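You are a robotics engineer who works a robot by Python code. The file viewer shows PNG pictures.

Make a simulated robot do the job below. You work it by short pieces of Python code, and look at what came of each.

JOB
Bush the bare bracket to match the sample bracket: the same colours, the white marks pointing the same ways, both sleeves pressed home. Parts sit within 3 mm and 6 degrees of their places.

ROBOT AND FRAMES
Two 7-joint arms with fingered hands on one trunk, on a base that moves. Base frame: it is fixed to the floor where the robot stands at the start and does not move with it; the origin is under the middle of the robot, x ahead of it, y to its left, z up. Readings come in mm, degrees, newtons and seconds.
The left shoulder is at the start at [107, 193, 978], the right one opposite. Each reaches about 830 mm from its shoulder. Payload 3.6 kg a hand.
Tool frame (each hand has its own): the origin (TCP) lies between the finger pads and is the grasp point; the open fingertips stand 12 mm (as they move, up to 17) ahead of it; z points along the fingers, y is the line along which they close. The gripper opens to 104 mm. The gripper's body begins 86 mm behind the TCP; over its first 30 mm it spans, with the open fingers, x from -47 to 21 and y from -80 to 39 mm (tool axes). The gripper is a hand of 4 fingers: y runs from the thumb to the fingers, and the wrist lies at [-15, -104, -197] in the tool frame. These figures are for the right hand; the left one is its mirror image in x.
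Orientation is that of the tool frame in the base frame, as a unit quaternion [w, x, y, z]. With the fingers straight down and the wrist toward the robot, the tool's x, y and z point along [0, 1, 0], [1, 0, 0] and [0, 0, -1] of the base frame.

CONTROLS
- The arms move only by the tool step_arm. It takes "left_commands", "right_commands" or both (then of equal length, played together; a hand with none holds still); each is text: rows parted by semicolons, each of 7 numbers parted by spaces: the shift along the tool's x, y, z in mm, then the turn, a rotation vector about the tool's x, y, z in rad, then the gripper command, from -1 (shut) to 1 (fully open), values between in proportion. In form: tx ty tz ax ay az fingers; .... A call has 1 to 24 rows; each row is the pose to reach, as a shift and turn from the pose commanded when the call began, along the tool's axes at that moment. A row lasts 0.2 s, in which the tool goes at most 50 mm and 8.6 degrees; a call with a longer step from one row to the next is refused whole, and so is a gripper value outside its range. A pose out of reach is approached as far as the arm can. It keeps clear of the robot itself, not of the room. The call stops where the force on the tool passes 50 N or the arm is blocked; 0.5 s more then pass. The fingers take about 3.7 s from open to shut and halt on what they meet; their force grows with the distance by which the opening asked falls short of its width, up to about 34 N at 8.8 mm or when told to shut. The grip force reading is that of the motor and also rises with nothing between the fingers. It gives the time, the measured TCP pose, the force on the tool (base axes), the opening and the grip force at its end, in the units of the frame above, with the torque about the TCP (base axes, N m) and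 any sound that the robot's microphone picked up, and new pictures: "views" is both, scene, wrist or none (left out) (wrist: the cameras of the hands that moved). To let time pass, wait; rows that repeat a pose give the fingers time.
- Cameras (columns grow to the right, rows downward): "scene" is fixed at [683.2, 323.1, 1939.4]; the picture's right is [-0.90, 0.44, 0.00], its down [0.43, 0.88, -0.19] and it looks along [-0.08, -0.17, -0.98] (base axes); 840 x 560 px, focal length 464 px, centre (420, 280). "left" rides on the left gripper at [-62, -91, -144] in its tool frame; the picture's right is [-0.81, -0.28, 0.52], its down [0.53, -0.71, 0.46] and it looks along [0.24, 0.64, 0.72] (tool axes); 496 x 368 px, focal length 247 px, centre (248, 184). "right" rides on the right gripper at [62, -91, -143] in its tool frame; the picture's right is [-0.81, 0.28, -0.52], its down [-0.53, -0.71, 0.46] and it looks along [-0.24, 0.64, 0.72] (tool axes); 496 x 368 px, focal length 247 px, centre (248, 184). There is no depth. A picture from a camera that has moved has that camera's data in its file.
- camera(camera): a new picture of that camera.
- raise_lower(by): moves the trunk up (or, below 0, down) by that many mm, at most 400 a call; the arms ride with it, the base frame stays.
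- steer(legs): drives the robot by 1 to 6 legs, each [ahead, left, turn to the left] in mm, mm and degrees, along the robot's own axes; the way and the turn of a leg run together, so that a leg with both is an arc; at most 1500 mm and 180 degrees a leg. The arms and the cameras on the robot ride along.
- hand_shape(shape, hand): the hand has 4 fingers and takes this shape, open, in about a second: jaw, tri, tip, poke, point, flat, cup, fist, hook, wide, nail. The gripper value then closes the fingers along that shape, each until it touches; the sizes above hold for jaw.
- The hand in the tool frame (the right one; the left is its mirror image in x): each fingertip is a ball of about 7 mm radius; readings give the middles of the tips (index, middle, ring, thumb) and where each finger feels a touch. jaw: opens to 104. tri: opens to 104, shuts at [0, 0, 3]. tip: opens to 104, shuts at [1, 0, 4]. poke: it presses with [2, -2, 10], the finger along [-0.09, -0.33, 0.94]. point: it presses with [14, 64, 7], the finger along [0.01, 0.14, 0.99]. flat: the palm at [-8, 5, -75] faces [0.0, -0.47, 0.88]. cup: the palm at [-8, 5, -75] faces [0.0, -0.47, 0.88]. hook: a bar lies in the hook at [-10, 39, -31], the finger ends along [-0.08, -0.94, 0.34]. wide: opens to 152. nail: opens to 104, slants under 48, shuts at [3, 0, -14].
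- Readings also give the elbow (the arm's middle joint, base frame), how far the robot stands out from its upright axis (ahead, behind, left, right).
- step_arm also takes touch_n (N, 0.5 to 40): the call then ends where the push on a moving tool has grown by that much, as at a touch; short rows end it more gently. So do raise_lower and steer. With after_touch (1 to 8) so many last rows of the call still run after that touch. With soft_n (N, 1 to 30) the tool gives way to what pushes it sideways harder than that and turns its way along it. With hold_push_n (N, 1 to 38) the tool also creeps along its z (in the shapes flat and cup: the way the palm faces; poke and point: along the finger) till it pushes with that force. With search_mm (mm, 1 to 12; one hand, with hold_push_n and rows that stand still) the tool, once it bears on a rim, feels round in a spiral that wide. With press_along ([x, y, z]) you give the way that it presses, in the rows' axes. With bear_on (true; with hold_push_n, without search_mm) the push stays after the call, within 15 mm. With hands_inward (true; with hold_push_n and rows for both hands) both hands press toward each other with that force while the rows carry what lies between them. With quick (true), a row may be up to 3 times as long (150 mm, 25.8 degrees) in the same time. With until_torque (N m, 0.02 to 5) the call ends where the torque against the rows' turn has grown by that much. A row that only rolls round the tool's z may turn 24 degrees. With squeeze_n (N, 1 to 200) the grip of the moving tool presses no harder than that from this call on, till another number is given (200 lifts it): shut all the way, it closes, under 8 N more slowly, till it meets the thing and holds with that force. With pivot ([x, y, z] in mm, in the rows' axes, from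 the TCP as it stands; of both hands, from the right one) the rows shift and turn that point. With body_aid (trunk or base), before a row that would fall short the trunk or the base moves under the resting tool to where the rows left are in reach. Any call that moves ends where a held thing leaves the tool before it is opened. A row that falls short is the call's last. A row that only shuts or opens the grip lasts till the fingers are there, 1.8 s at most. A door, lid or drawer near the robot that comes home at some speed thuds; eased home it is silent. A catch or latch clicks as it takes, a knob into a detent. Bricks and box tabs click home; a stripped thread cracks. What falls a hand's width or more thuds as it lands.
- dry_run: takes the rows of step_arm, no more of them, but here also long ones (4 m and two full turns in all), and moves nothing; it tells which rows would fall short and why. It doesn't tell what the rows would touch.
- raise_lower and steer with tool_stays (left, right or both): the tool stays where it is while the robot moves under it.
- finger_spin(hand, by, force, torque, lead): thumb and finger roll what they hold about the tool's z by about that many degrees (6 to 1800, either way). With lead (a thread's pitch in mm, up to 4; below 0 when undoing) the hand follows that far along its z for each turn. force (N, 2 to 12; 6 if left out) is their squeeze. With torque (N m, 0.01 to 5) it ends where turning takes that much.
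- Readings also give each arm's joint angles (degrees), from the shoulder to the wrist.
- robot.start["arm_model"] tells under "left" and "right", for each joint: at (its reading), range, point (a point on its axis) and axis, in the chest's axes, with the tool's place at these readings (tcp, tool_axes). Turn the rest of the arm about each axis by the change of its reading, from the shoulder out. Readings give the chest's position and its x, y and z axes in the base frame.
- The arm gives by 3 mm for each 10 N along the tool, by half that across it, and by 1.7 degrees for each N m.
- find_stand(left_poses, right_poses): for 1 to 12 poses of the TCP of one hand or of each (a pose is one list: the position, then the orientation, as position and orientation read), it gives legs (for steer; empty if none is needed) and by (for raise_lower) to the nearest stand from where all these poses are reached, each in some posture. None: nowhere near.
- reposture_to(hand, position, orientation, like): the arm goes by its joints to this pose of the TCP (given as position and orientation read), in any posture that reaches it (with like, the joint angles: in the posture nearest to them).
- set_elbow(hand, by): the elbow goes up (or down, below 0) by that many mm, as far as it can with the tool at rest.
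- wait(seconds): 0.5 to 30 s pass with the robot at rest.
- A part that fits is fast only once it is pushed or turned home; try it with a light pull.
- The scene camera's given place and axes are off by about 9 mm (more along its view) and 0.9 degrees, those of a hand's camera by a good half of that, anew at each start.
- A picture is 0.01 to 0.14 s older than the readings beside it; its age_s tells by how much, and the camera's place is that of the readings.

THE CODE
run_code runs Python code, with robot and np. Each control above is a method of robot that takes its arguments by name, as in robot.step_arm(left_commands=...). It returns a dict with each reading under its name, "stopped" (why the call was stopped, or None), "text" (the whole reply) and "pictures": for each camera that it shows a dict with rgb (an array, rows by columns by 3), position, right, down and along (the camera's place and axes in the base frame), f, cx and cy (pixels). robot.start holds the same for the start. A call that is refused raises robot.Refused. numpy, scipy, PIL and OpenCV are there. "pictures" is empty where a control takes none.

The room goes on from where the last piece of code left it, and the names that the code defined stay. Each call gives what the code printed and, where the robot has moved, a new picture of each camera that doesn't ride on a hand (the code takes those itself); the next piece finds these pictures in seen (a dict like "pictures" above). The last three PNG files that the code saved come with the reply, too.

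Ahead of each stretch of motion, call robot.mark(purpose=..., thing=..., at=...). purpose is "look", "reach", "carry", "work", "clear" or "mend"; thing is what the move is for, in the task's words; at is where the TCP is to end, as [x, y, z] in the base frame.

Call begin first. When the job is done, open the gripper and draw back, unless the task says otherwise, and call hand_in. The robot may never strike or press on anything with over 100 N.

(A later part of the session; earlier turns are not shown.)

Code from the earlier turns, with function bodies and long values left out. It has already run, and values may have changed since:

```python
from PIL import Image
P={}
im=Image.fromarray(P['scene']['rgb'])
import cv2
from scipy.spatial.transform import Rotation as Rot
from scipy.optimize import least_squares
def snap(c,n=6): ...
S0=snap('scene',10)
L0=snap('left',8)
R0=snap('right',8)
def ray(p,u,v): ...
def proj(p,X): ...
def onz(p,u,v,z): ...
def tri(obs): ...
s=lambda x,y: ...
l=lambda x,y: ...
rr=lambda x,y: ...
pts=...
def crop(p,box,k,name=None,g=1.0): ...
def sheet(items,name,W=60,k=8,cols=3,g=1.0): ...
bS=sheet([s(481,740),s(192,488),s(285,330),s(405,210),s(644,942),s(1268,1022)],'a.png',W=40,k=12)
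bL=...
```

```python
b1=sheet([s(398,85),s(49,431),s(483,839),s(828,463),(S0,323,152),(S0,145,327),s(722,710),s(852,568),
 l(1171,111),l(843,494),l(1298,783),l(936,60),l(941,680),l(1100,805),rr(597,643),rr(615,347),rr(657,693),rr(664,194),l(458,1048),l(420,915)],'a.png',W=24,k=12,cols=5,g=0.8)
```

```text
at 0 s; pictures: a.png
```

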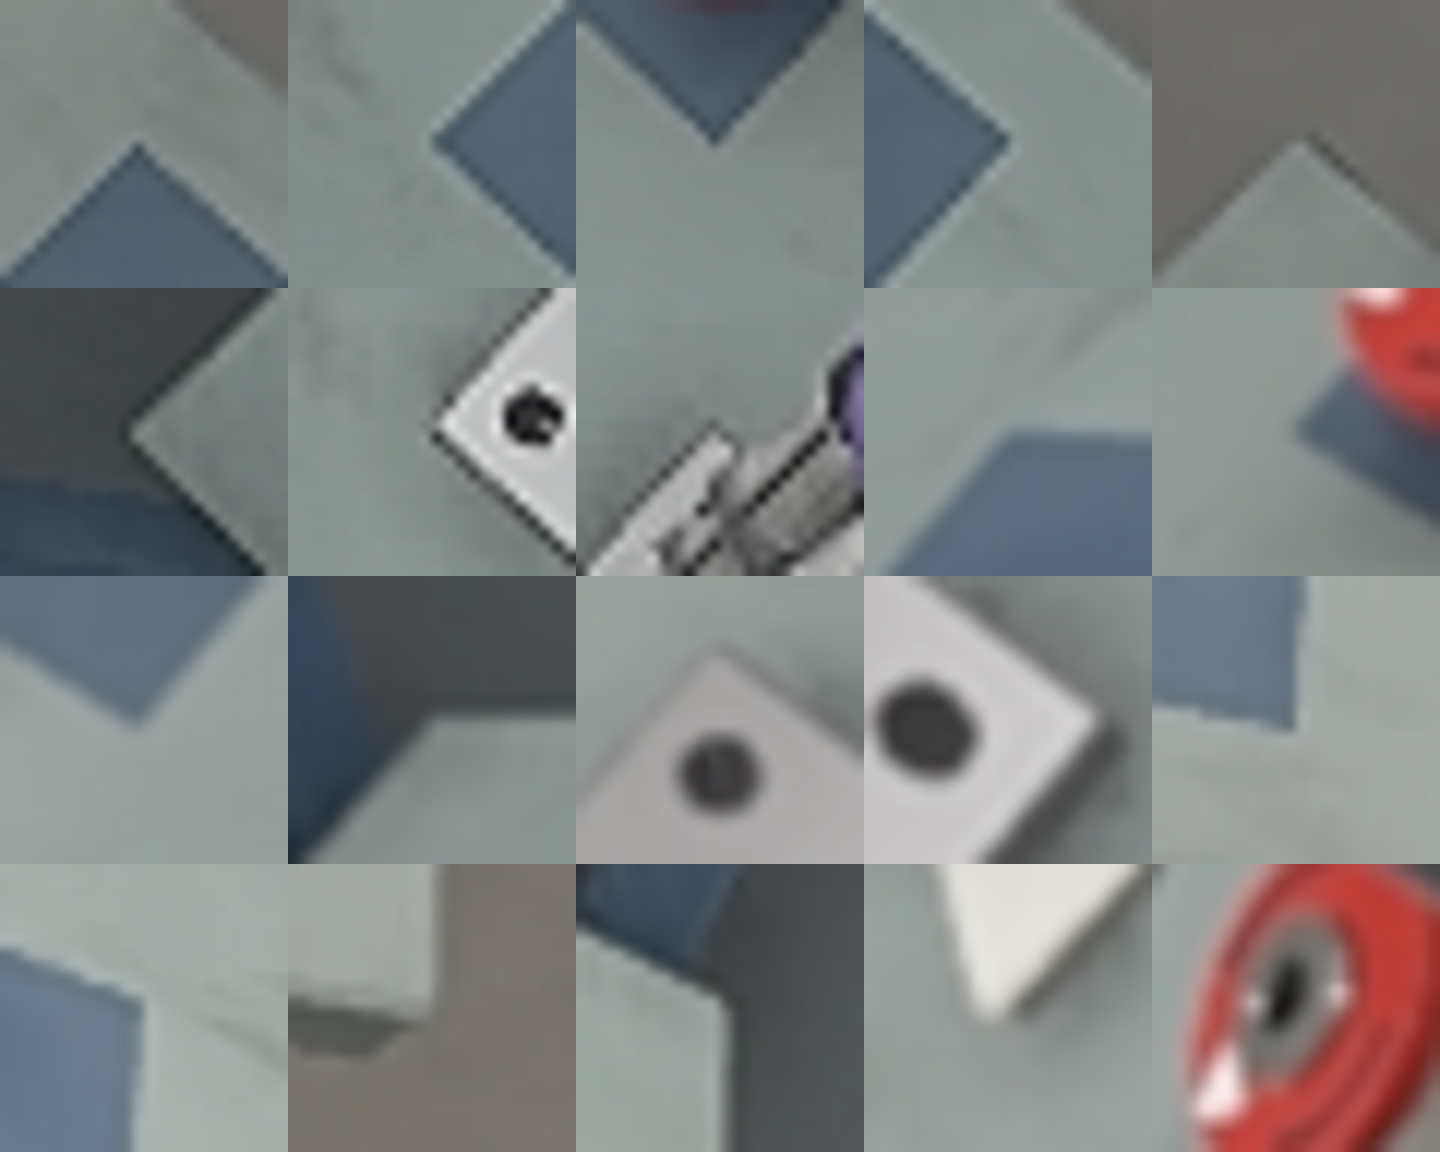

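```python
S0['cam']='scene';L0['cam']='left';R0['cam']='right'
sa=lambda x,y:(S0,405+x/11,400+y/11)
sb=lambda x,y:(S0,405+x/11,285+y/11)
lc=lambda x,y:(L0,200+x/7,180+y/7)
OBS={'A':[b1(138,142),b1(1295,733)],'B':[b1(431,141),b1(1012,431),b1(144,1002)],'C':[b1(715,148),b1(1294,432)],'D':[b1(1012,140),b1(137,730)],
'T1':[b1(1300,138),b1(433,1021)],'T2':[b1(130,435),b1(431,716),b1(726,1001)],
'P1':[b1(437,427),b1(720,647)],'P2':[b1(718,428),b1(1104,717)],'h1':[sb(148,459),b1(720,775)],'h2':[b1(926,729)],'h3':[sb(1182,833)],'h4':[sb(910,1151)],
'P3':[sb(1272,830)],'P4':[sb(918,1247)],
'lug':[sb(568,731),lc(481,713)],
'redL':[bS(245,240),bL(208,191),bL(223,633)],'blueS':[bS(718,241),bL(673,185),bL(681,646)],
'mredL':[bS(234,351),bL(118,207),bL(181,560)],'mblueS':[bS(792,196),bL(728,205),bL(667,679)],
'slS':[bS(1182,213),bL(1126,123),bL(1151,626)],'slL':[bS(222,694),bL(255,1069)],
'blueL':[bS(722,718),bL(647,1119)],'mblueL':[bS(699,829),bL(570,1116)],
'sRed':[sa(856,917),b1(1288,994)],'sBlue':[sa(417,468)],'sP':[sa(785,1265),b1(985,1030)],'slug':[sa(489,804)],
'eS':[bL(1098,1102)],'eL':[sb(914,797)]}
ZG={'A':'mat','B':'mat','C':'mat','D':'mat','T1':'mat','T2':'mat','P1':'pl','P2':'pl','P3':'pl','P4':'pl','h1':'h','h2':'h','h3':'h','h4':'h','redL':'bt','blueL':'bt','blueS':'bt','mredL':'bt','mblueL':'bt','mblueS':'bt','slS':'sl','slL':'sl','sRed':'st','sBlue':'st','lug':'lug','slug':'lug','eS':'e','eL':'e'}
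CAL={c:np.zeros(6) for c in ['scene','left','right']}
def cor(p,cal=None):
    c=(cal or CAL)[p['cam']]
    M=np.stack([p['right'],p['down'],p['along']],1)
    U,_,Vt=np.linalg.svd(M);M=U@Vt
    M2=M@Rot.from_rotvec(np.radians(c[3:])).as_matrix()
    q=dict(p);q['position']=np.array(p['position'])+M@c[:3];q['right'],q['down'],q['along']=M2.T
    return q
EXTRA=[]
def bundle(verbose=True):
    global CAL,X,Z
    names=list(OBS);gs=sorted(set(ZG.get(n,n) for n in names))
    x0=[np.zeros(18),np.full(len(gs),870.)]+[onz(*OBS[n][0][:3],870)[:2] for n in names]
    x0=np.concatenate(x0)
    def unpack(x):
        cal={c:x[6*i:6*i+6] for i,c in enumerate(['scene','left','right'])}
        z=dict(zip(gs,x[18:18+len(gs)]));o=18+len(gs)
        return cal,z,{n:np.r_[x[o+2*i:o+2*i+2],z[ZG.get(n,n)]] for i,n in enumerate(names)}
    def res(x,show=False):
        cal,z,XX=unpack(x)
        r=[cal['scene']/[5,5,9,.55,.55,.55],cal['left']/[3,3,4,.32,.32,.32],cal['right']/[3,3,4,.32,.32,.32],(x[18:18+len(gs)]-880)/100]
        cache={}
        for n in names:
            e=[]
            for ob in OBS[n]:
                p,u,v=ob[:3]
                if id(p) not in cache: cache[id(p)]=cor(p,cal)
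                d=proj(cache[id(p)],XX[n])-[u,v]
                e.append(d)
                r.append(d/(ob[3] if len(ob)>3 else (0.2 if p['cam']=='scene' else 0.35)))
            if show: print(n,XX[n],np.round(e,1).tolist())
        for f in EXTRA: r.append(np.atleast_1d(f(cal,z,XX)))
        return np.concatenate(r)
    sol=least_squares(res,x0,loss='soft_l1',f_scale=2,x_scale='jac')
    CAL,Z,X=unpack(sol.x)
    cov=np.linalg.inv(sol.jac.T@sol.jac);sd=unpack(np.sqrt(np.diag(cov)))
    if verbose: res(sol.x,True)
    print(sol.cost,CAL,'\nsd',sd[0],'\n',{k:(round(Z[k],1),round(sd[1][k],1)) for k in Z})
    return sd
EXTRA.append(lambda c,z,X:(np.linalg.norm(X['eS']-X['eL'])-np.linalg.norm(X['sRed']-X['sBlue']))/0.7)
sd=bundle()
```

```text
A [ 663.24 -207.19  862.82] [[-0.1, 0.1], [-0.1, 0.5]]
B [939.52 -96.05 862.82] [[-0.0, -0.1], [-0.2, 0.1], [0.1, 0.1]]
C [806.74 236.23 862.82] [[-0.0, -0.1], [-0.5, 0.1]]
D [530.05 125.11 862.82] [[0.0, 0.2], [0.3, -0.1]]
T1 [ 655.39 -261.69  862.82] [[0.1, -0.3], [-0.2, -0.9]]
T2 [1203.98  -40.74  862.82] [[-0.0, 0.0], [0.3, 0.2], [0.2, -0.1]]
P1 [651.63 229.99 877.94] [[0.0, -0.2], [-0.5, -0.0]]
P2 [548.57 188.44 877.94] [[-0.2, 0.1], [0.2, 0.3]]
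h1 [634.47 237.   879.4 ] [[0.1, 0.1], [0.1, -0.2]]
h2 [555.51 205.6  879.4 ] [[-0.0, 0.0]]
h3 [477.48 398.54 879.4 ] [[0.0, -0.0]]
h4 [557.11 430.34 879.4 ] [[0.0, -0.0]]
P3 [460.26 406.23 877.94] [[0.0, -0.0]]
P4 [564.24 447.95 877.94] [[0.0, -0.0]]
lug [584.64 324.86 914.18] [[0.0, 0.0], [0.0, -0.1]]
redL [779.71 188.84 901.5 ] [[0.0, -0.0], [0.0, -0.1], [-0.1, -0.1]]
blueS [869.2  -13.62 901.5 ] [[0.1, 0.0], [-0.1, -0.0], [0.5, -0.0]]
mredL [790.09 206.44 901.5 ] [[-0.1, -0.0], [-0.1, -0.1], [-0.2, 0.1]]
mblueS [853.61 -16.   901.5 ] [[-0.1, -0.0], [-0.0, 0.2], [-0.3, 0.2]]
slS [784.84 -83.06 905.61] [[0.1, 0.0], [-0.1, -0.1], [0.2, -0.1]]
slL [ 693.19 -119.76  905.61] [[-0.0, 0.0], [-0.0, 0.2]]
blueL [745.52 328.29 901.5 ] [[-0.0, -0.0], [-0.1, 0.1]]
mblueL [757.63 344.44 901.5 ] [[0.0, 0.1], [0.2, -0.1]]
sRed [658.71 589.16 918.37] [[-0.2, -0.0], [-0.1, 0.4]]
sBlue [696.59 480.97 918.37] [[-0.0, -0.0]]
sP [699.16 668.8  817.44] [[0.3, 0.0], [0.3, -45.8]]
slug [711.53 541.94 914.18] [[0.0, -0.0]]
eS [578.37 264.83 899.49] [[-0.0, 0.0]]
eL [526.57 367.11 899.49] [[-0.0, -0.0]]
280.7330550118367 {'scene': array([ 0.39, -0.8 , -1.32,  0.23,  0.44, -0.32]), 'left': array([-0.73, -5.1 ,  6.44, -0.  , -0.02, -0.03]), 'right': array([-2.39,  3.3 , -6.79,  0.13, -0.28, -0.01])} 
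sd {'scene': array([4.02, 4.15, 7.04, 0.23, 0.24, 0.21]), 'left': array([2.46, 3.  , 3.89, 0.17, 0.19, 0.17]), 'right': array([2.84, 2.98, 3.72, 0.21, 0.21, 0.19])} 
 {'bt': (np.float64(901.5), np.float64(6.2)), 'e': (np.float64(899.5), np.float64(22.0)), 'h': (np.float64(879.4), np.float64(6.6)), 'lug': (np.float64(914.2), np.float64(6.1)), 'mat': (np.float64(862.8), np.float64(6.9)), 'pl': (np.float64(877.9), np.float64(6.7)), 'sP': (np.float64(817.4), np.float64(7.6)), 'sl': (np.float64(905.6), np.float64(6.2)), 'st': (np.float64(918.4), np.float64(6.2))}
at 0 s; pictures: none, as the robot has not moved
```

```python
OBS['sP']=[sa(1191,800),b1(985,1030)]
OBS['eS'].append(sb(478,410)+(0.6,))
sd=bundle()
def ortho(p,c,z,half,k=10,g=1.0):
    # up = +x, left = +y
    q=cor(p);n=int(2*half*k)
    a=(np.arange(n)+.5)/k-half
    XX=np.stack([c[0]-a[:,None]+0*a[None,:],c[1]-a[None,:]+0*a[:,None],np.full((n,n),z)],-1)
    uv=proj(q,XX)-.5
    im=cv2.remap(p['img'].astype(np.float32),uv[...,0].astype(np.float32),uv[...,1].astype(np.float32),cv2.INTER_CUBIC)
    return np.clip(255*(np.clip(im,0,255)/255)**g,0,255).astype(np.uint8)
ang=lambda v:np.degrees(np.arctan2(v[1],v[0]))
print('sample axis',ang(X['sRed']-X['sBlue']),'bare',ang(X['eL']-X['eS']),ang(X['h4']-X['h1']),np.linalg.norm(X['eL']-X['eS']))
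print('marks',ang(X['mredL']-X['redL']),ang(X['mblueS']-X['blueS']))
Sc=cor(S0)
print('sample marks',ang(onz(Sc,*sa(931,992)[1:],Z['st']-2)-X['sRed']),ang(onz(Sc,*sa(476,405)[1:],Z['st']-2)-X['sBlue']))
Image.fromarray(np.hstack([ortho(S0,(X['sRed']+X['sBlue'])/2,Z['st']-2,100,4),ortho(S0,(X['eL']+X['eS'])/2,Z['e'],100,4)])).save('a.png')
def Rq(q): return Rot.from_quat([q[1],q[2],q[3],q[0]])
st=robot.start
from PIL import ImageDraw
def drawtips(p,st,h,name,k=3):
    im=crop(p,(0,0,p['img'].shape[1],p['img'].shape[0]),k,g=.8);d=ImageDraw.Draw(im);q=cor(p)
    R=Rq(st[h+'_orientation'])
    for t in list(st[h+'_fingertips'])+[[0,0,0]]:
        W=R.apply(t)+st[h+'_position'];u,v=proj(q,W)*k;r=7*q['f']/((W-q['position'])@q['along'])*k
        d.ellipse((u-r,v-r,u+r,v+r),outline='yellow')
    im.save(name)
drawtips(R0,st,'right','b.png');drawtips(L0,st,'left','c.png')
```

```text
A [ 663.53 -207.87  862.26] [[-0.1, 0.1], [-0.1, 0.5]]
B [940.14 -96.7  862.26] [[-0.0, -0.1], [-0.2, 0.1], [0.0, 0.1]]
C [807.31 235.91 862.26] [[-0.0, -0.1], [-0.4, 0.1]]
D [530.4  124.75 862.26] [[0.0, 0.2], [0.2, -0.1]]
T1 [ 655.65 -262.45  862.26] [[0.1, -0.2], [-0.1, -0.9]]
T2 [1204.89  -41.52  862.26] [[0.0, 0.1], [0.3, 0.1], [0.2, -0.1]]
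P1 [652.15 229.74 877.2 ] [[-0.0, -0.2], [-0.5, 0.0]]
P2 [548.98 188.15 877.2 ] [[-0.2, 0.1], [0.2, 0.3]]
h1 [634.97 236.76 878.81] [[0.1, 0.1], [0.1, -0.1]]
h2 [555.88 205.28 878.81] [[-0.0, -0.0]]
h3 [478.1  398.39 878.81] [[-0.0, -0.0]]
h4 [557.72 430.14 878.81] [[-0.0, -0.0]]
P3 [460.87 406.09 877.2 ] [[-0.0, -0.0]]
P4 [564.86 447.76 877.2 ] [[-0.0, -0.0]]
lug [585.14 324.76 913.59] [[0.0, 0.0], [0.0, -0.1]]
redL [780.18 188.56 901.17] [[0.0, -0.0], [0.0, -0.1], [-0.1, -0.1]]
blueS [869.65 -14.07 901.17] [[0.1, 0.0], [-0.1, -0.1], [0.5, -0.1]]
mredL [790.57 206.17 901.17] [[-0.1, -0.0], [-0.1, -0.1], [-0.2, 0.1]]
mblueS [854.05 -16.45 901.17] [[-0.1, -0.0], [-0.0, 0.2], [-0.3, 0.2]]
slS [785.24 -83.54 905.22] [[0.1, 0.0], [-0.0, -0.1], [0.2, -0.1]]
slL [ 693.51 -120.22  905.22] [[-0.0, 0.0], [-0.0, 0.2]]
blueL [746.03 328.08 901.17] [[-0.0, -0.0], [-0.1, 0.1]]
mblueL [758.15 344.22 901.17] [[0.0, 0.1], [0.3, -0.1]]
sRed [659.25 588.69 918.64] [[-0.1, -0.0], [-0.1, 0.2]]
sBlue [697.13 480.7  918.64] [[0.0, 0.0]]
sP [588.3  610.86 872.45] [[0.2, -0.0], [0.1, -0.4]]
slug [712.13 541.7  913.59] [[-0.0, -0.0]]
eS [572.78 260.34 917.54] [[0.1, -0.1], [0.2, 0.1]]
eL [529.89 366.28 917.54] [[0.0, 0.0]]
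20.640454214634573 {'scene': array([ 1.46,  0.55, -1.02,  0.29,  0.35, -0.28]), 'left': array([-0.34, -5.68,  6.44, -0.03, -0.04, -0.01]), 'right': array([-2.12,  3.25, -6.93,  0.09, -0.26,  0.  ])} 
sd {'scene': array([4.01, 4.05, 7.01, 0.23, 0.24, 0.21]), 'left': array([2.44, 3.05, 3.88, 0.17, 0.19, 0.17]), 'right': array([2.81, 2.98, 3.73, 0.21, 0.21, 0.19])} 
 {'bt': (np.float64(901.2), np.float64(6.2)), 'e': (np.float64(917.5), np.float64(6.6)), 'h': (np.float64(878.8), np.float64(6.6)), 'lug': (np.float64(913.6), np.float64(6.2)), 'mat': (np.float64(862.3), np.float64(6.9)), 'pl': (np.float64(877.2), np.float64(6.7)), 'sP': (np.float64(872.5), np.float64(6.7)), 'sl': (np.float64(905.2), np.float64(6.2)), 'st': (np.float64(918.6), np.float64(6.2))}
sample axis 109.33111786925419 bare 112.04158870442961 111.77321393684865 114.29038533552486
marks 59.435224093739315 -171.32123003969576
sample marks 110.01064141647917 -161.63687090475474
at 0 s; pictures: a.png, b.png, c.png
```

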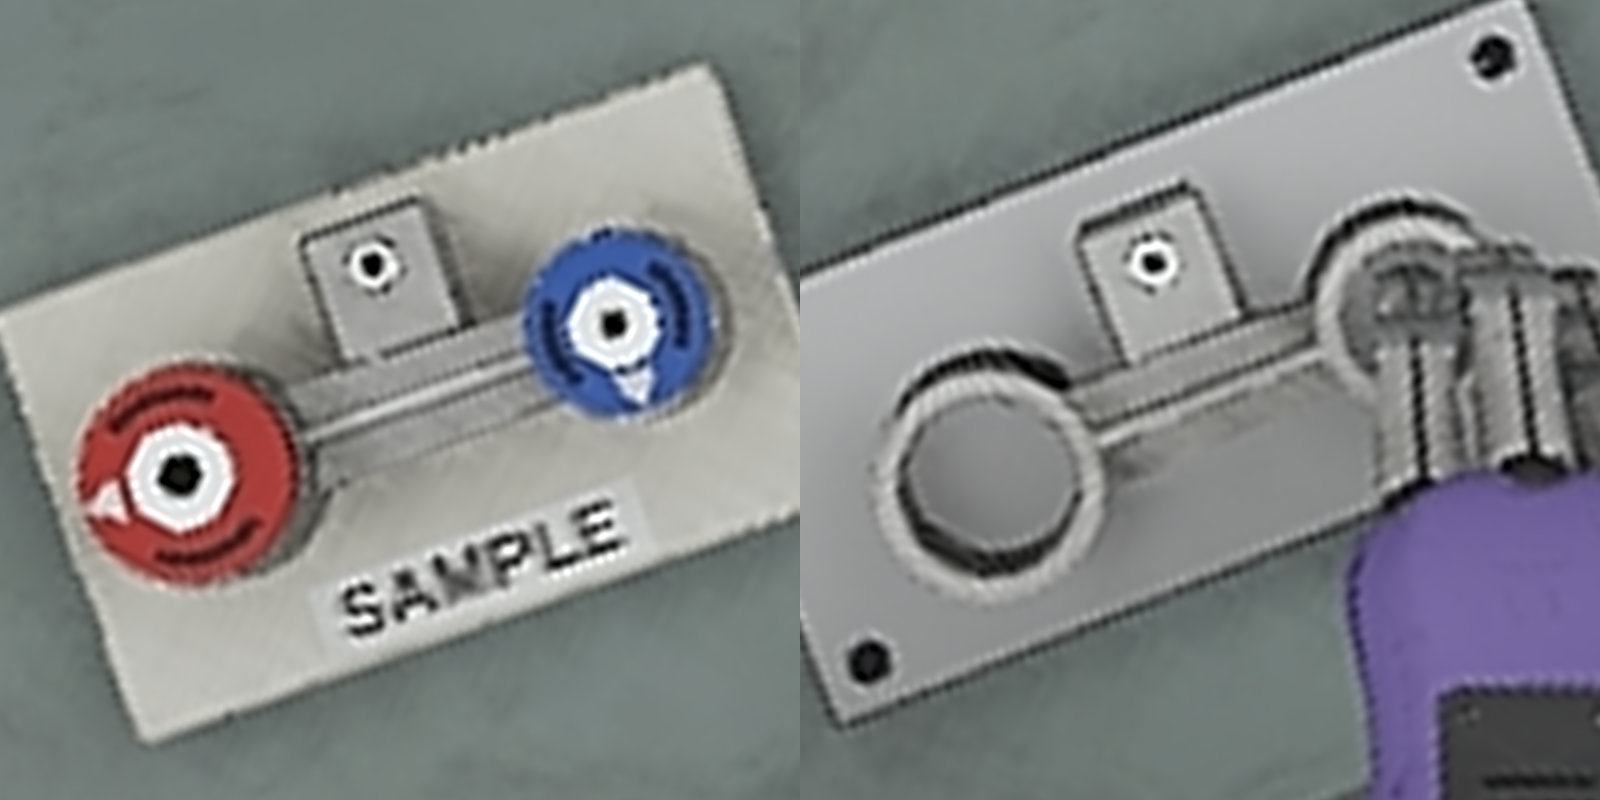

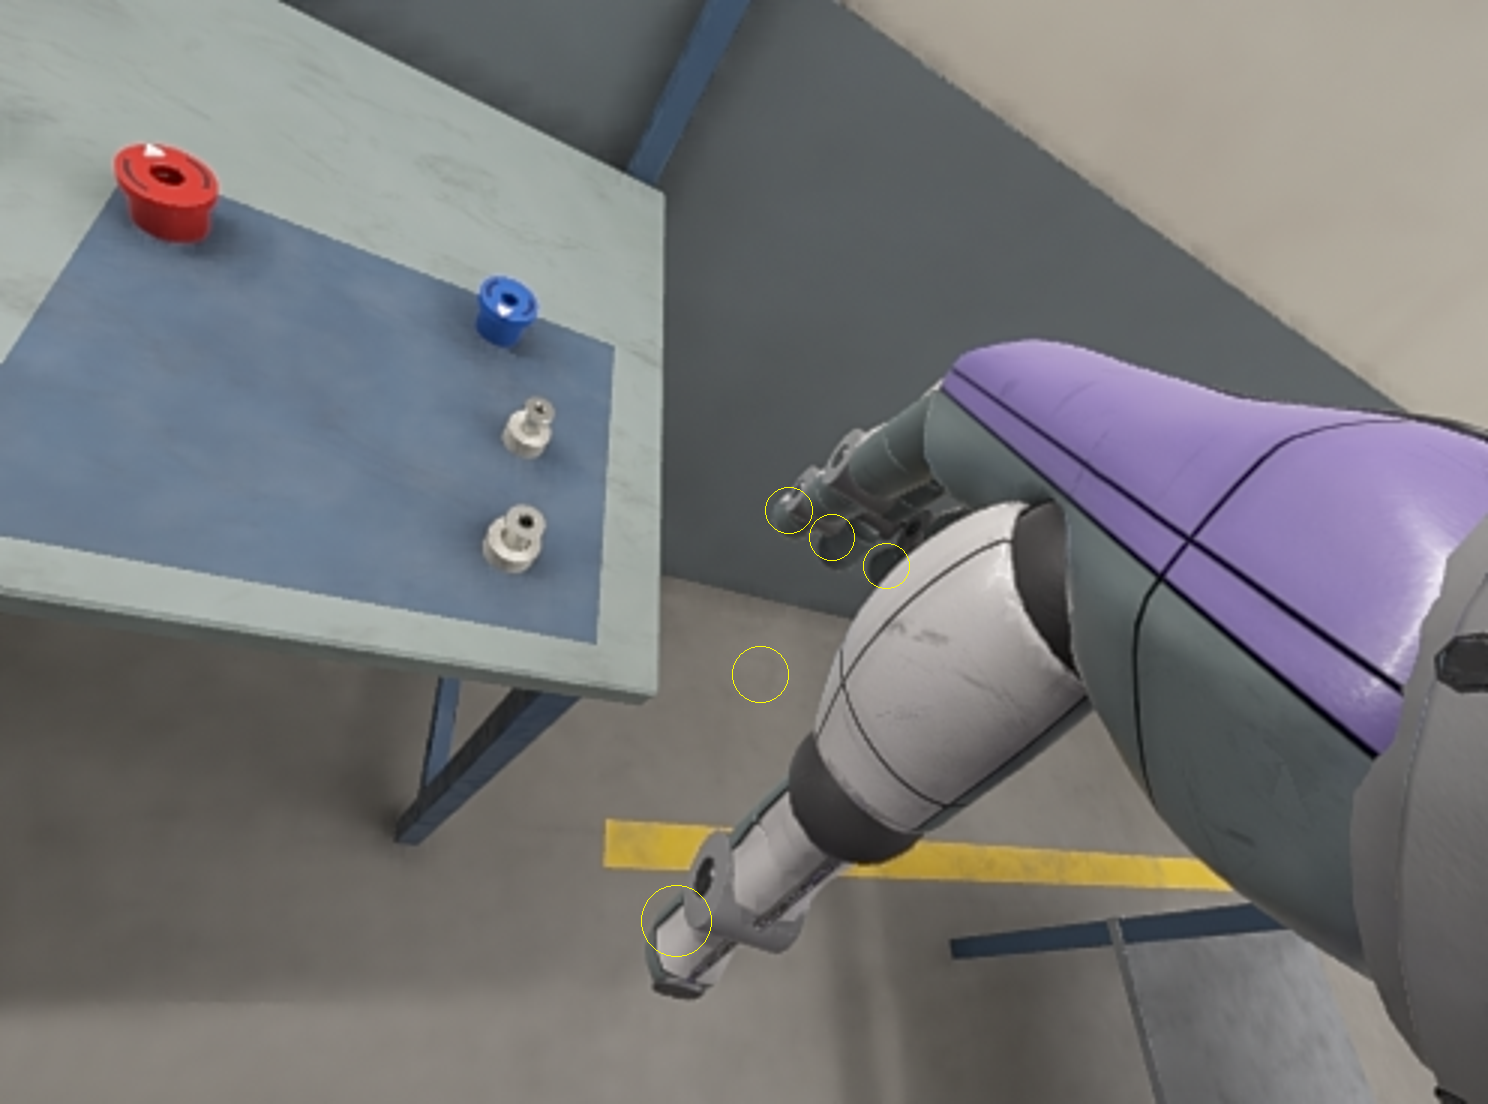

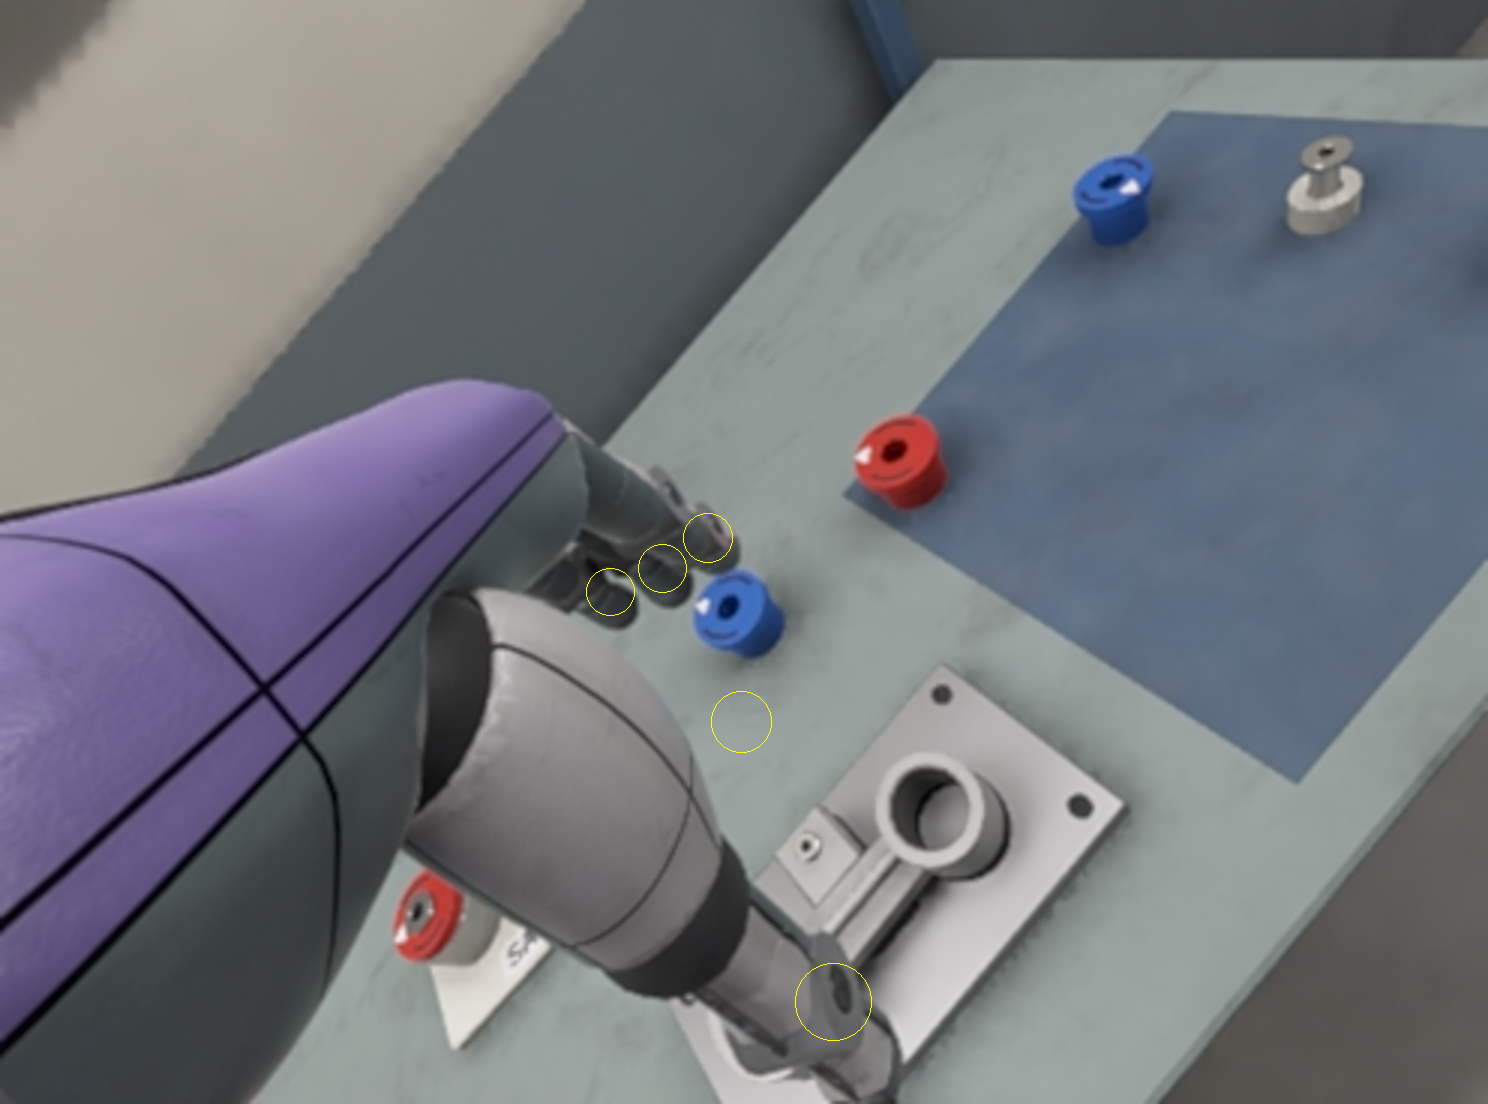

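```python
Rdown=Rot.from_matrix(np.array([[0,1,0],[1,0,0],[0,0,-1]]).T)
def Ryaw(a): return Rot.from_euler('z',a,degrees=True)*Rdown
def quat(R):
    q=R.as_quat();return [float(q[3]),float(q[0]),float(q[1]),float(q[2])]
def pose(p,z,a): return [float(p[0]),float(p[1]),float(z)]+quat(Ryaw(a))
def both(n,a,z0,z1): return [pose(X[n],z0,a),pose(X[n],z1,a)]
def fs(**k):
    r=robot.find_stand(**k);print(r['text'])
fs(left_poses=both('redL',-30,898,980)+both('eL',22,920,1000))
fs(right_poses=both('blueS',20,898,980)+both('eS',33,920,1000))
fs(left_poses=both('redL',-30,898,980)+both('eL',22,920,1000),right_poses=both('blueS',30,898,980)+both('eS',43,920,1000)+both('slS',20,900,980)+both('slL',20,900,980)+both('eL',55,920,1000))
fs(left_poses=both('redL',-30,898,980)+both('eL',22,920,1000)+both('blueS',-25,898,980)+both('eS',-12,920,1000)+both('slS',-30,900,980)+both('slL',-30,900,980))
b2=sheet([l(268,690),l(560,420),l(450,620),l(690,560),l(840,985),l(720,850),rr(1186,541),rr(950,380),rr(1040,530),rr(820,520),rr(705,878),rr(820,740)],'a.png',W=50,k=9,cols=3,g=0.6)
```

```text
legs: [[150.0, 0.0, 0.0]]
by: 0.0
legs: [[225.0, 75.0, 0.0]]
by: 100.0
legs: [[225.0, 75.0, 0.0], [0.0, 0.0, 30.0]]
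by: 200.0
legs: [[225.0, -75.0, 0.0]]
by: 0.0
at 0 s; pictures: scene, a.png
```

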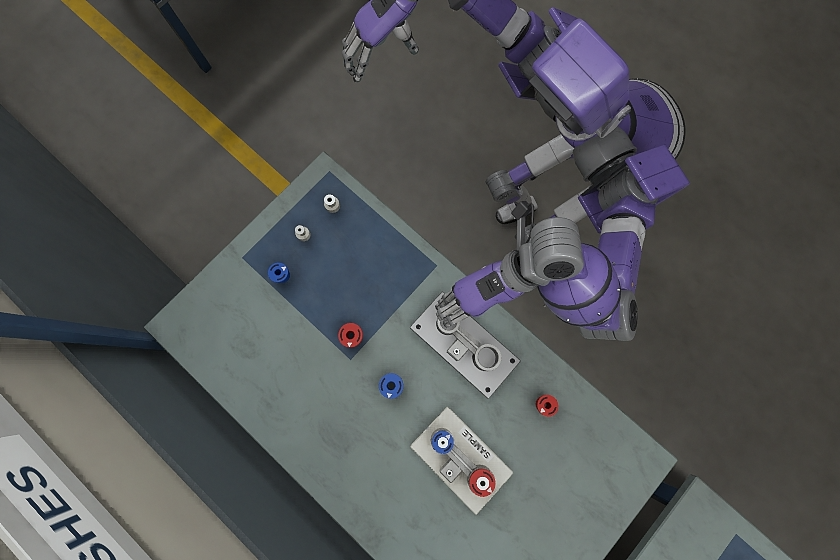

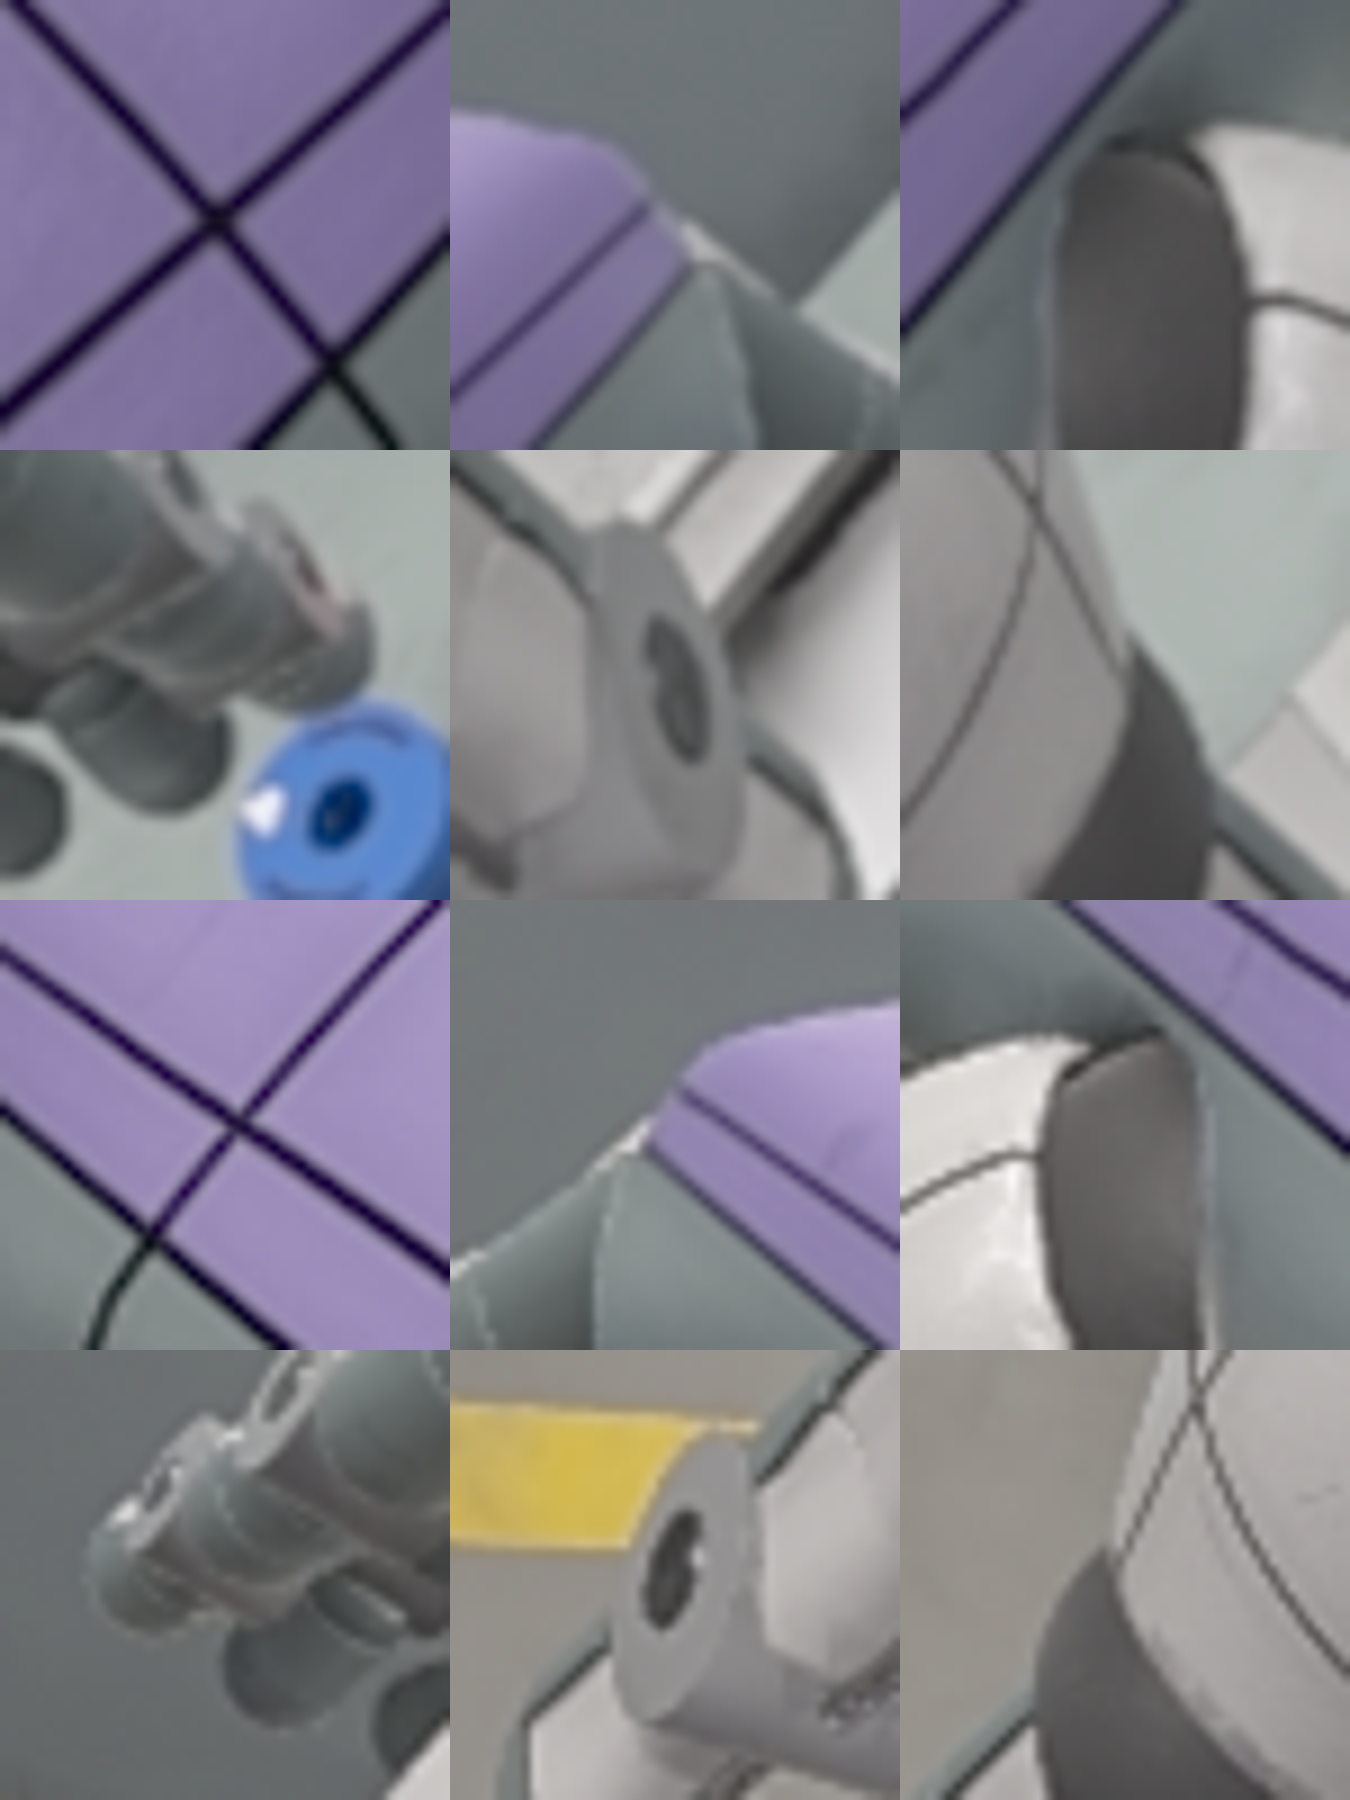

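```python
def toolray(ob,cal,st):
    p,u,v=ob[:3];h=p['cam'];o,d=ray(cor(p,cal),u,v);R=Rq(st[h+'_orientation']).inv()
    o=R.apply(o-st[h+'_position']);d=R.apply(d)
    return o,d
mir=np.array([-1,1,1])
MP=[(b2(217,222),b2(241,1126)),(b2(331,369),b2(153,1241)),(b2(648,208),b2(681,1088)),(b2(692,264),b2(650,1146)),(b2(1252,302),b2(1040,1158)),(b2(677,688),b2(672,1570)),(b2(1038,510),b2(1196,1407))]
def mirres(c,z,X):
    r=[]
    for i,(a,b) in enumerate(MP):
        o1,d1=toolray(a,c,robot.start);o2,d2=toolray(b,c,robot.start);o1=o1*mir;d1=d1*mir
        n=np.cross(d1,d2);n/=np.linalg.norm(n);r.append((o1-o2)@n/(0.3 if i<4 else 0.6))
    return r
EXTRA.append(mirres)
sd=bundle(False)
for a,b in MP:
    o1,d1=toolray(a,CAL,robot.start);o2,d2=toolray(b,CAL,robot.start);o1=o1*mir;d1=d1*mir
    t=np.linalg.lstsq(np.c_[d1,-d2],o2-o1,rcond=None)[0];print(o1+t[0]*d1,o2+t[1]*d2)
im=crop(S0,(420,0,840,420),3);d=ImageDraw.Draw(im);Sc=cor(S0)
def dot(W,t,c='yellow'):
    u,v=(proj(Sc,W)-[420,0])*3;d.ellipse((u-3,v-3,u+3,v+3),fill=c);d.text((u+5,v),t,fill=c)
dot([90,0,993],'chest');dot([107,193,978],'Lsh');dot([107,-193,978],'Rsh');dot([0,0,0],'O');dot(st['left_elbow'],'elb')
for a in range(0,360,15): dot([296*np.cos(np.radians(a)),296*np.sin(np.radians(a)),100],'','cyan')
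im.save('a.png')
print(onz(Sc,677,461,862),X['T1'])
```

```text
22.349852411699487 {'scene': array([ 0.91,  0.21, -0.06,  0.24,  0.44, -0.16]), 'left': array([-1.58, -5.23,  6.15,  0.02, -0.02,  0.11]), 'right': array([-3.9 ,  2.95, -7.21,  0.1 , -0.26,  0.14])} 
sd {'scene': array([3.79, 3.75, 6.88, 0.22, 0.22, 0.18]), 'left': array([1.88, 2.51, 3.74, 0.16, 0.18, 0.14]), 'right': array([1.89, 2.64, 3.66, 0.16, 0.2 , 0.15])} 
 {'bt': (np.float64(902.7), np.float64(5.7)), 'e': (np.float64(919.0), np.float64(6.1)), 'h': (np.float64(880.4), np.float64(6.0)), 'lug': (np.float64(915.1), np.float64(5.5)), 'mat': (np.float64(863.9), np.float64(6.2)), 'pl': (np.float64(878.8), np.float64(6.0)), 'sP': (np.float64(874.3), np.float64(6.0)), 'sl': (np.float64(906.6), np.float64(5.7)), 'st': (np.float64(920.4), np.float64(5.6))}
[  26.23  -54.56 -122.9 ] [  26.22  -54.56 -122.93]
[  26.35  -56.99 -120.46] [  26.34  -56.99 -120.49]
[ 30.71  -7.78 -97.78] [ 31.03  -7.77 -97.57]
[ 29.09  -5.5  -93.08] [ 29.03  -5.5  -93.11]
[  27.66  -45.12 -106.9 ] [  27.54  -45.13 -107.01]
[ 20.69 -65.64 -45.21] [ 20.3  -65.69 -45.37]
[ 27.98 -52.08 -82.47] [ 27.68 -52.11 -82.62]
[252.06 752.88 862.  ] [ 653.96 -259.87  863.93]
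at 0 s; pictures: a.png
```

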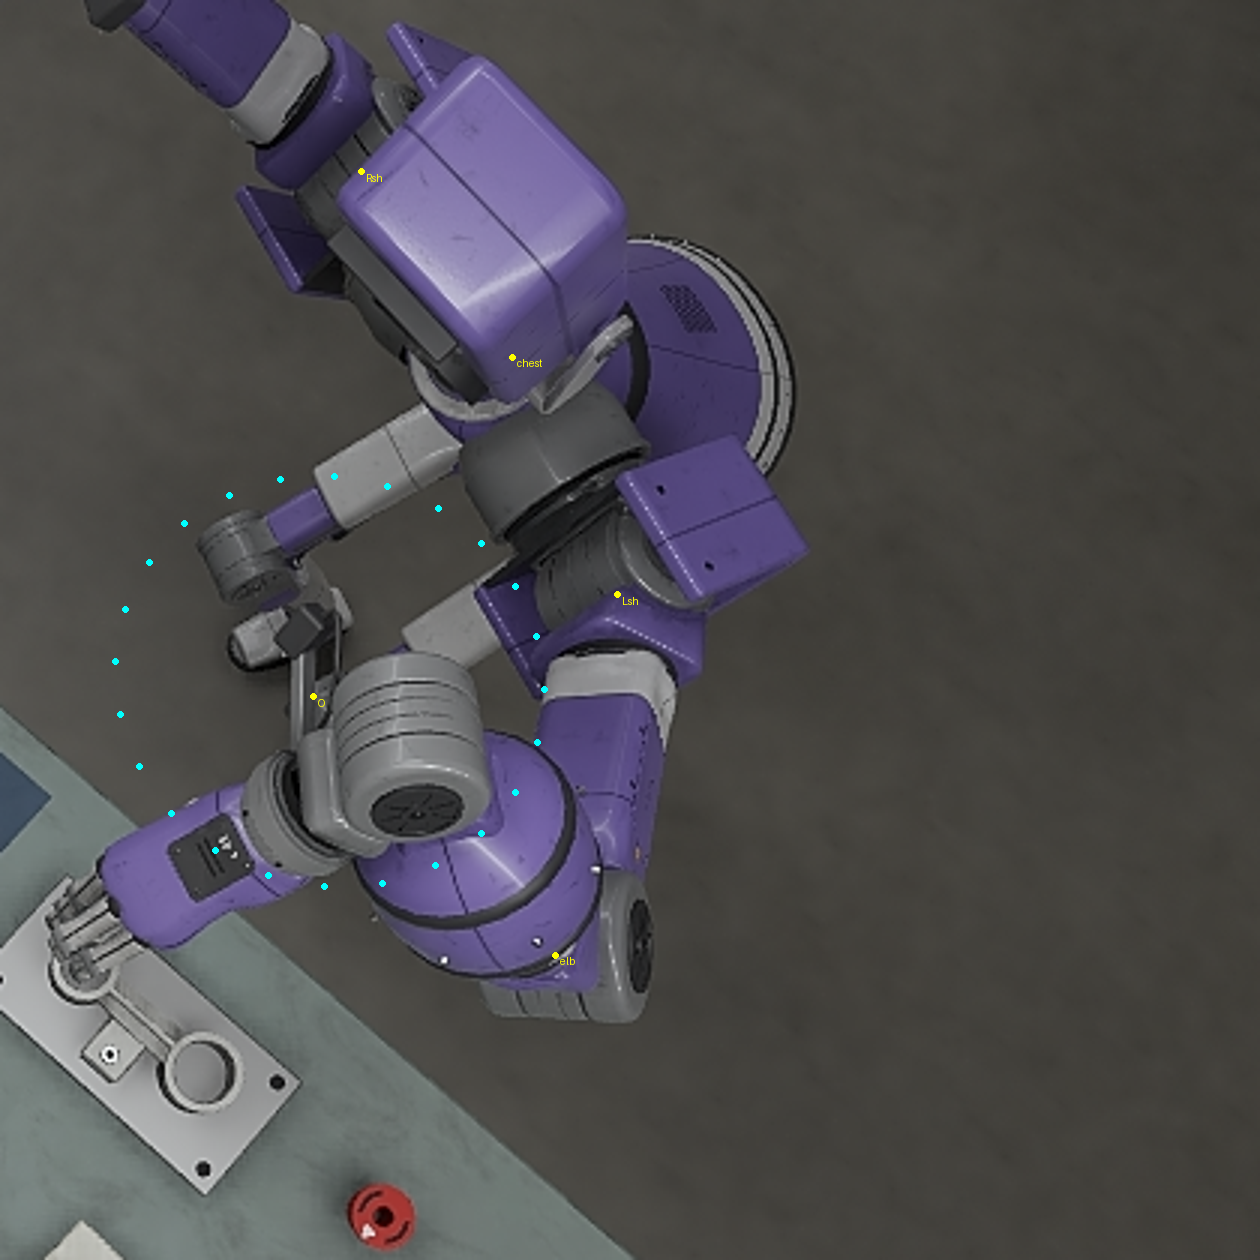

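```python
AM=robot.start['arm_model']
def fk(h,q):
    m=AM[h];R=np.eye(3);t=np.zeros(3);pts=[]
    for a,p,q0,qq in zip(m['axis'],m['point'],m['at'],q):
        a=np.array(a)/np.linalg.norm(a);p=np.array(p);pts.append(R@p+t)
        Ri=Rot.from_rotvec(a*np.radians(qq-q0)).as_matrix()
        t=t+R@(p-Ri@p);R=R@Ri
    return R@m['tcp']+t,R@np.array(m['tool_axes']).T,pts
def ik(h,Pw,Rw,Cp,CR,q0):
    Pc=CR.T@(np.array(Pw)-Cp);Rc=CR.T@Rw.as_matrix();rg=np.array(AM[h]['range']);mid=rg.mean(1);hw=(rg[:,1]-rg[:,0])/2
    def f(q):
        p,R,_=fk(h,q)
        return np.r_[p-Pc,300*Rot.from_matrix(R@Rc.T).as_rotvec(),1.0*((q-mid)/hw)**4]
    s=least_squares(f,np.clip(q0,rg[:,0]+1,rg[:,1]-1),bounds=(rg[:,0],rg[:,1]),max_nfev=60)
    return s.x,np.linalg.norm(s.fun[:6]),(hw-abs(s.x-mid)).min(),CR@fk(h,s.x)[2][3]+Cp
def chest(x,y,hd,cx,cz,pitch):
    Rz=Rot.from_euler('z',hd,degrees=True)
    return np.array([x,y,0])+Rz.apply([cx,0,cz]),(Rz*Rot.from_euler('y',pitch,degrees=True)).as_matrix()
T=[('redL',15),('eL',67),('blueS',22),('eS',35),('slS',5),('slL',0),('eS',50)]
for cfg in [(170,140,22,70,1193,22),(170,140,22,80,1093,31),(200,150,22,40,1270,12)]:
    Cp,CR=chest(*cfg);print(cfg);q=np.array(AM['right']['at'])
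    for n,a in T:
        for z in (990,900):
            q,e,m,el=ik('right',[*X[n][:2],z],Ryaw(a),Cp,CR,q);print(n,a,z,q.round(),round(e,1),round(m),el.round())
fs(right_poses=both('redL',15,898,980)+both('eL',67,920,1000)+both('blueS',22,898,980)+both('eS',35,920,1000)+both('slS',5,900,980)+both('slL',0,900,980))
```

```text
(170, 140, 22, 70, 1193, 22)
redL 15 990 [ 117.   51.  -96.  111. -123.   74. -108.] 0.0 33 [ 610. -132. 1201.]
redL 15 900 [ 106.   50.  -98.  108. -135.   67. -102.] 0.0 29 [ 612. -127. 1157.]
eL 67 990 [ 118.   24.  -96.  126. -121.   66. -115.] 0.0 18 [ 636.    9. 1214.]
eL 67 900 [ 105.   24. -101.  123. -137.   64. -114.] 0.0 21 [ 634.   11. 1143.]
blueS 22 990 [ 112.   74.  -89.   93. -104.   56. -157.] 0.0 15 [ 540. -233. 1185.]
blueS 22 900 [ 104.   72.  -96.   90. -109.   42. -152.] 0.0 20 [ 546. -226. 1166.]
eS 35 990 [ 123.   38. -101.  140. -125.   82.  -86.] 0.0 4 [ 629.  -64. 1232.]
eS 35 900 [ 108.   37. -107.  137. -144.   81.  -84.] 0.0 7 [ 632.  -58. 1160.]
slS 5 990 [  63.   93.  -43.  115. -115.   60. -132.] 0.0 29 [ 457. -289. 1199.]
slS 5 900 [  43.   90.  -37.  113. -128.   49. -124.] 0.0 31 [ 467. -284. 1177.]
slL 0 990 [  66.  116.  -57.  133. -117.   48. -118.] 0.0 11 [ 370. -301. 1278.]
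slL 0 900 [  81.  106.  -84.  130. -138.   46. -109.] 0.0 14 [ 393. -309. 1219.]
eS 50 990 [ 116.   44.  -94.  140. -124.   74. -107.] 0.0 4 [ 624.  -97. 1201.]
eS 50 900 [  99.   44.  -97.  137. -143.   73. -107.] 0.0 7 [ 618.  -98. 1126.]
(170, 140, 22, 80, 1093, 31)
redL 15 990 [ 134.   51.  -87.  109. -112.   84. -114.] 0.0 31 [ 614. -128. 1133.]
redL 15 900 [ 125.   52.  -92.  113. -122.   77. -108.] 0.0 31 [ 616. -134. 1096.]
eL 67 990 [ 133.   24.  -80.  124. -104.   76. -121.] 0.0 20 [ 638.   12. 1148.]
eL 67 900 [ 126.   25.  -91.  128. -119.   70. -115.] 0.0 16 [ 644.   13. 1106.]
blueS 22 990 [ 125.   72.  -76.   91. -100.   73. -161.] 0.0 11 [ 552. -225. 1099.]
blueS 22 900 [ 118.   75.  -84.   95. -104.   59. -157.] 0.0 15 [ 542. -235. 1080.]
eS 35 990 [ 140.   39.  -84.  138. -104.   89.  -93.] 0.0 6 [ 625.  -69. 1172.]
eS 35 900 [ 132.   38.  -97.  142. -122.   85.  -86.] 0.0 2 [ 637.  -62. 1128.]
slS 5 990 [  61.   93.  -12.  113. -104.   77. -140.] 0.0 31 [ 468. -284. 1104.]
slS 5 900 [  40.  107.  -19.  117. -109.   48. -127.] 0.0 27 [ 458. -276. 1168.]
slL 0 990 [  90.  116.  -46.  130.  -96.   66. -133.] 0.0 14 [ 355. -304. 1162.]
slL 0 900 [  80.  118.  -58.  134. -114.   49. -121.] 0.0 10 [ 364. -300. 1174.]
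eS 50 990 [ 134.   43.  -79.  137. -103.   82. -112.] 0.0 7 [ 626.  -93. 1143.]
eS 50 900 [ 125.   44.  -90.  141. -122.   77. -107.] 0.0 3 [ 631.  -94. 1098.]
(200, 150, 22, 40, 1270, 12)
redL 15 990 [  97.   50.  -99.  109. -134.   68. -102.] 0.0 30 [ 615. -128. 1244.]
redL 15 900 [  87.   47. -101.  102. -145.   61.  -97.] 0.0 19 [ 613. -115. 1198.]
eL 67 990 [  97.   23. -101.  124. -136.   64. -112.] 0.0 20 [ 638.   14. 1234.]
eL 67 900 [  82.   23. -103.  117. -150.   61. -116.] 0.0 14 [ 621.    8. 1157.]
blueS 22 990 [  95.   73.  -96.   92. -109.   44. -152.] 0.0 20 [ 546. -230. 1249.]
blueS 22 900 [  87.   68. -102.   84. -115.   31. -146.] 0.0 26 [ 561. -211. 1224.]
eS 35 990 [ 101.   36. -108.  138. -142.   81.  -82.] 0.0 6 [ 637.  -55. 1252.]
eS 35 900 [  86.   35. -112.  130. -159.   78.  -83.] 0.0 5 [ 625.  -56. 1181.]
slS 5 990 [  34.   91.  -37.  114. -127.   50. -124.] 0.0 30 [ 468. -286. 1264.]
slS 5 900 [  40.   84.  -56.  107. -141.   42. -116.] 0.0 23 [ 482. -275. 1222.]
slL 0 990 [  49.  110.  -66.  132. -139.   42. -102.] 0.0 12 [ 405. -302. 1336.]
slL 0 900 [  72.   98. -100.  124. -158.   42.  -94.] 0.0 6 [ 429. -303. 1270.]
eS 50 990 [  91.   44.  -97.  138. -142.   73. -106.] 0.0 6 [ 624.  -96. 1216.]
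eS 50 900 [  73.   43.  -96.  129. -158.   69. -110.] 0.0 6 [ 598. -103. 1141.]
legs: [[225.0, 75.0, 0.0]]
by: 100.0
at 0 s; pictures: scene
```

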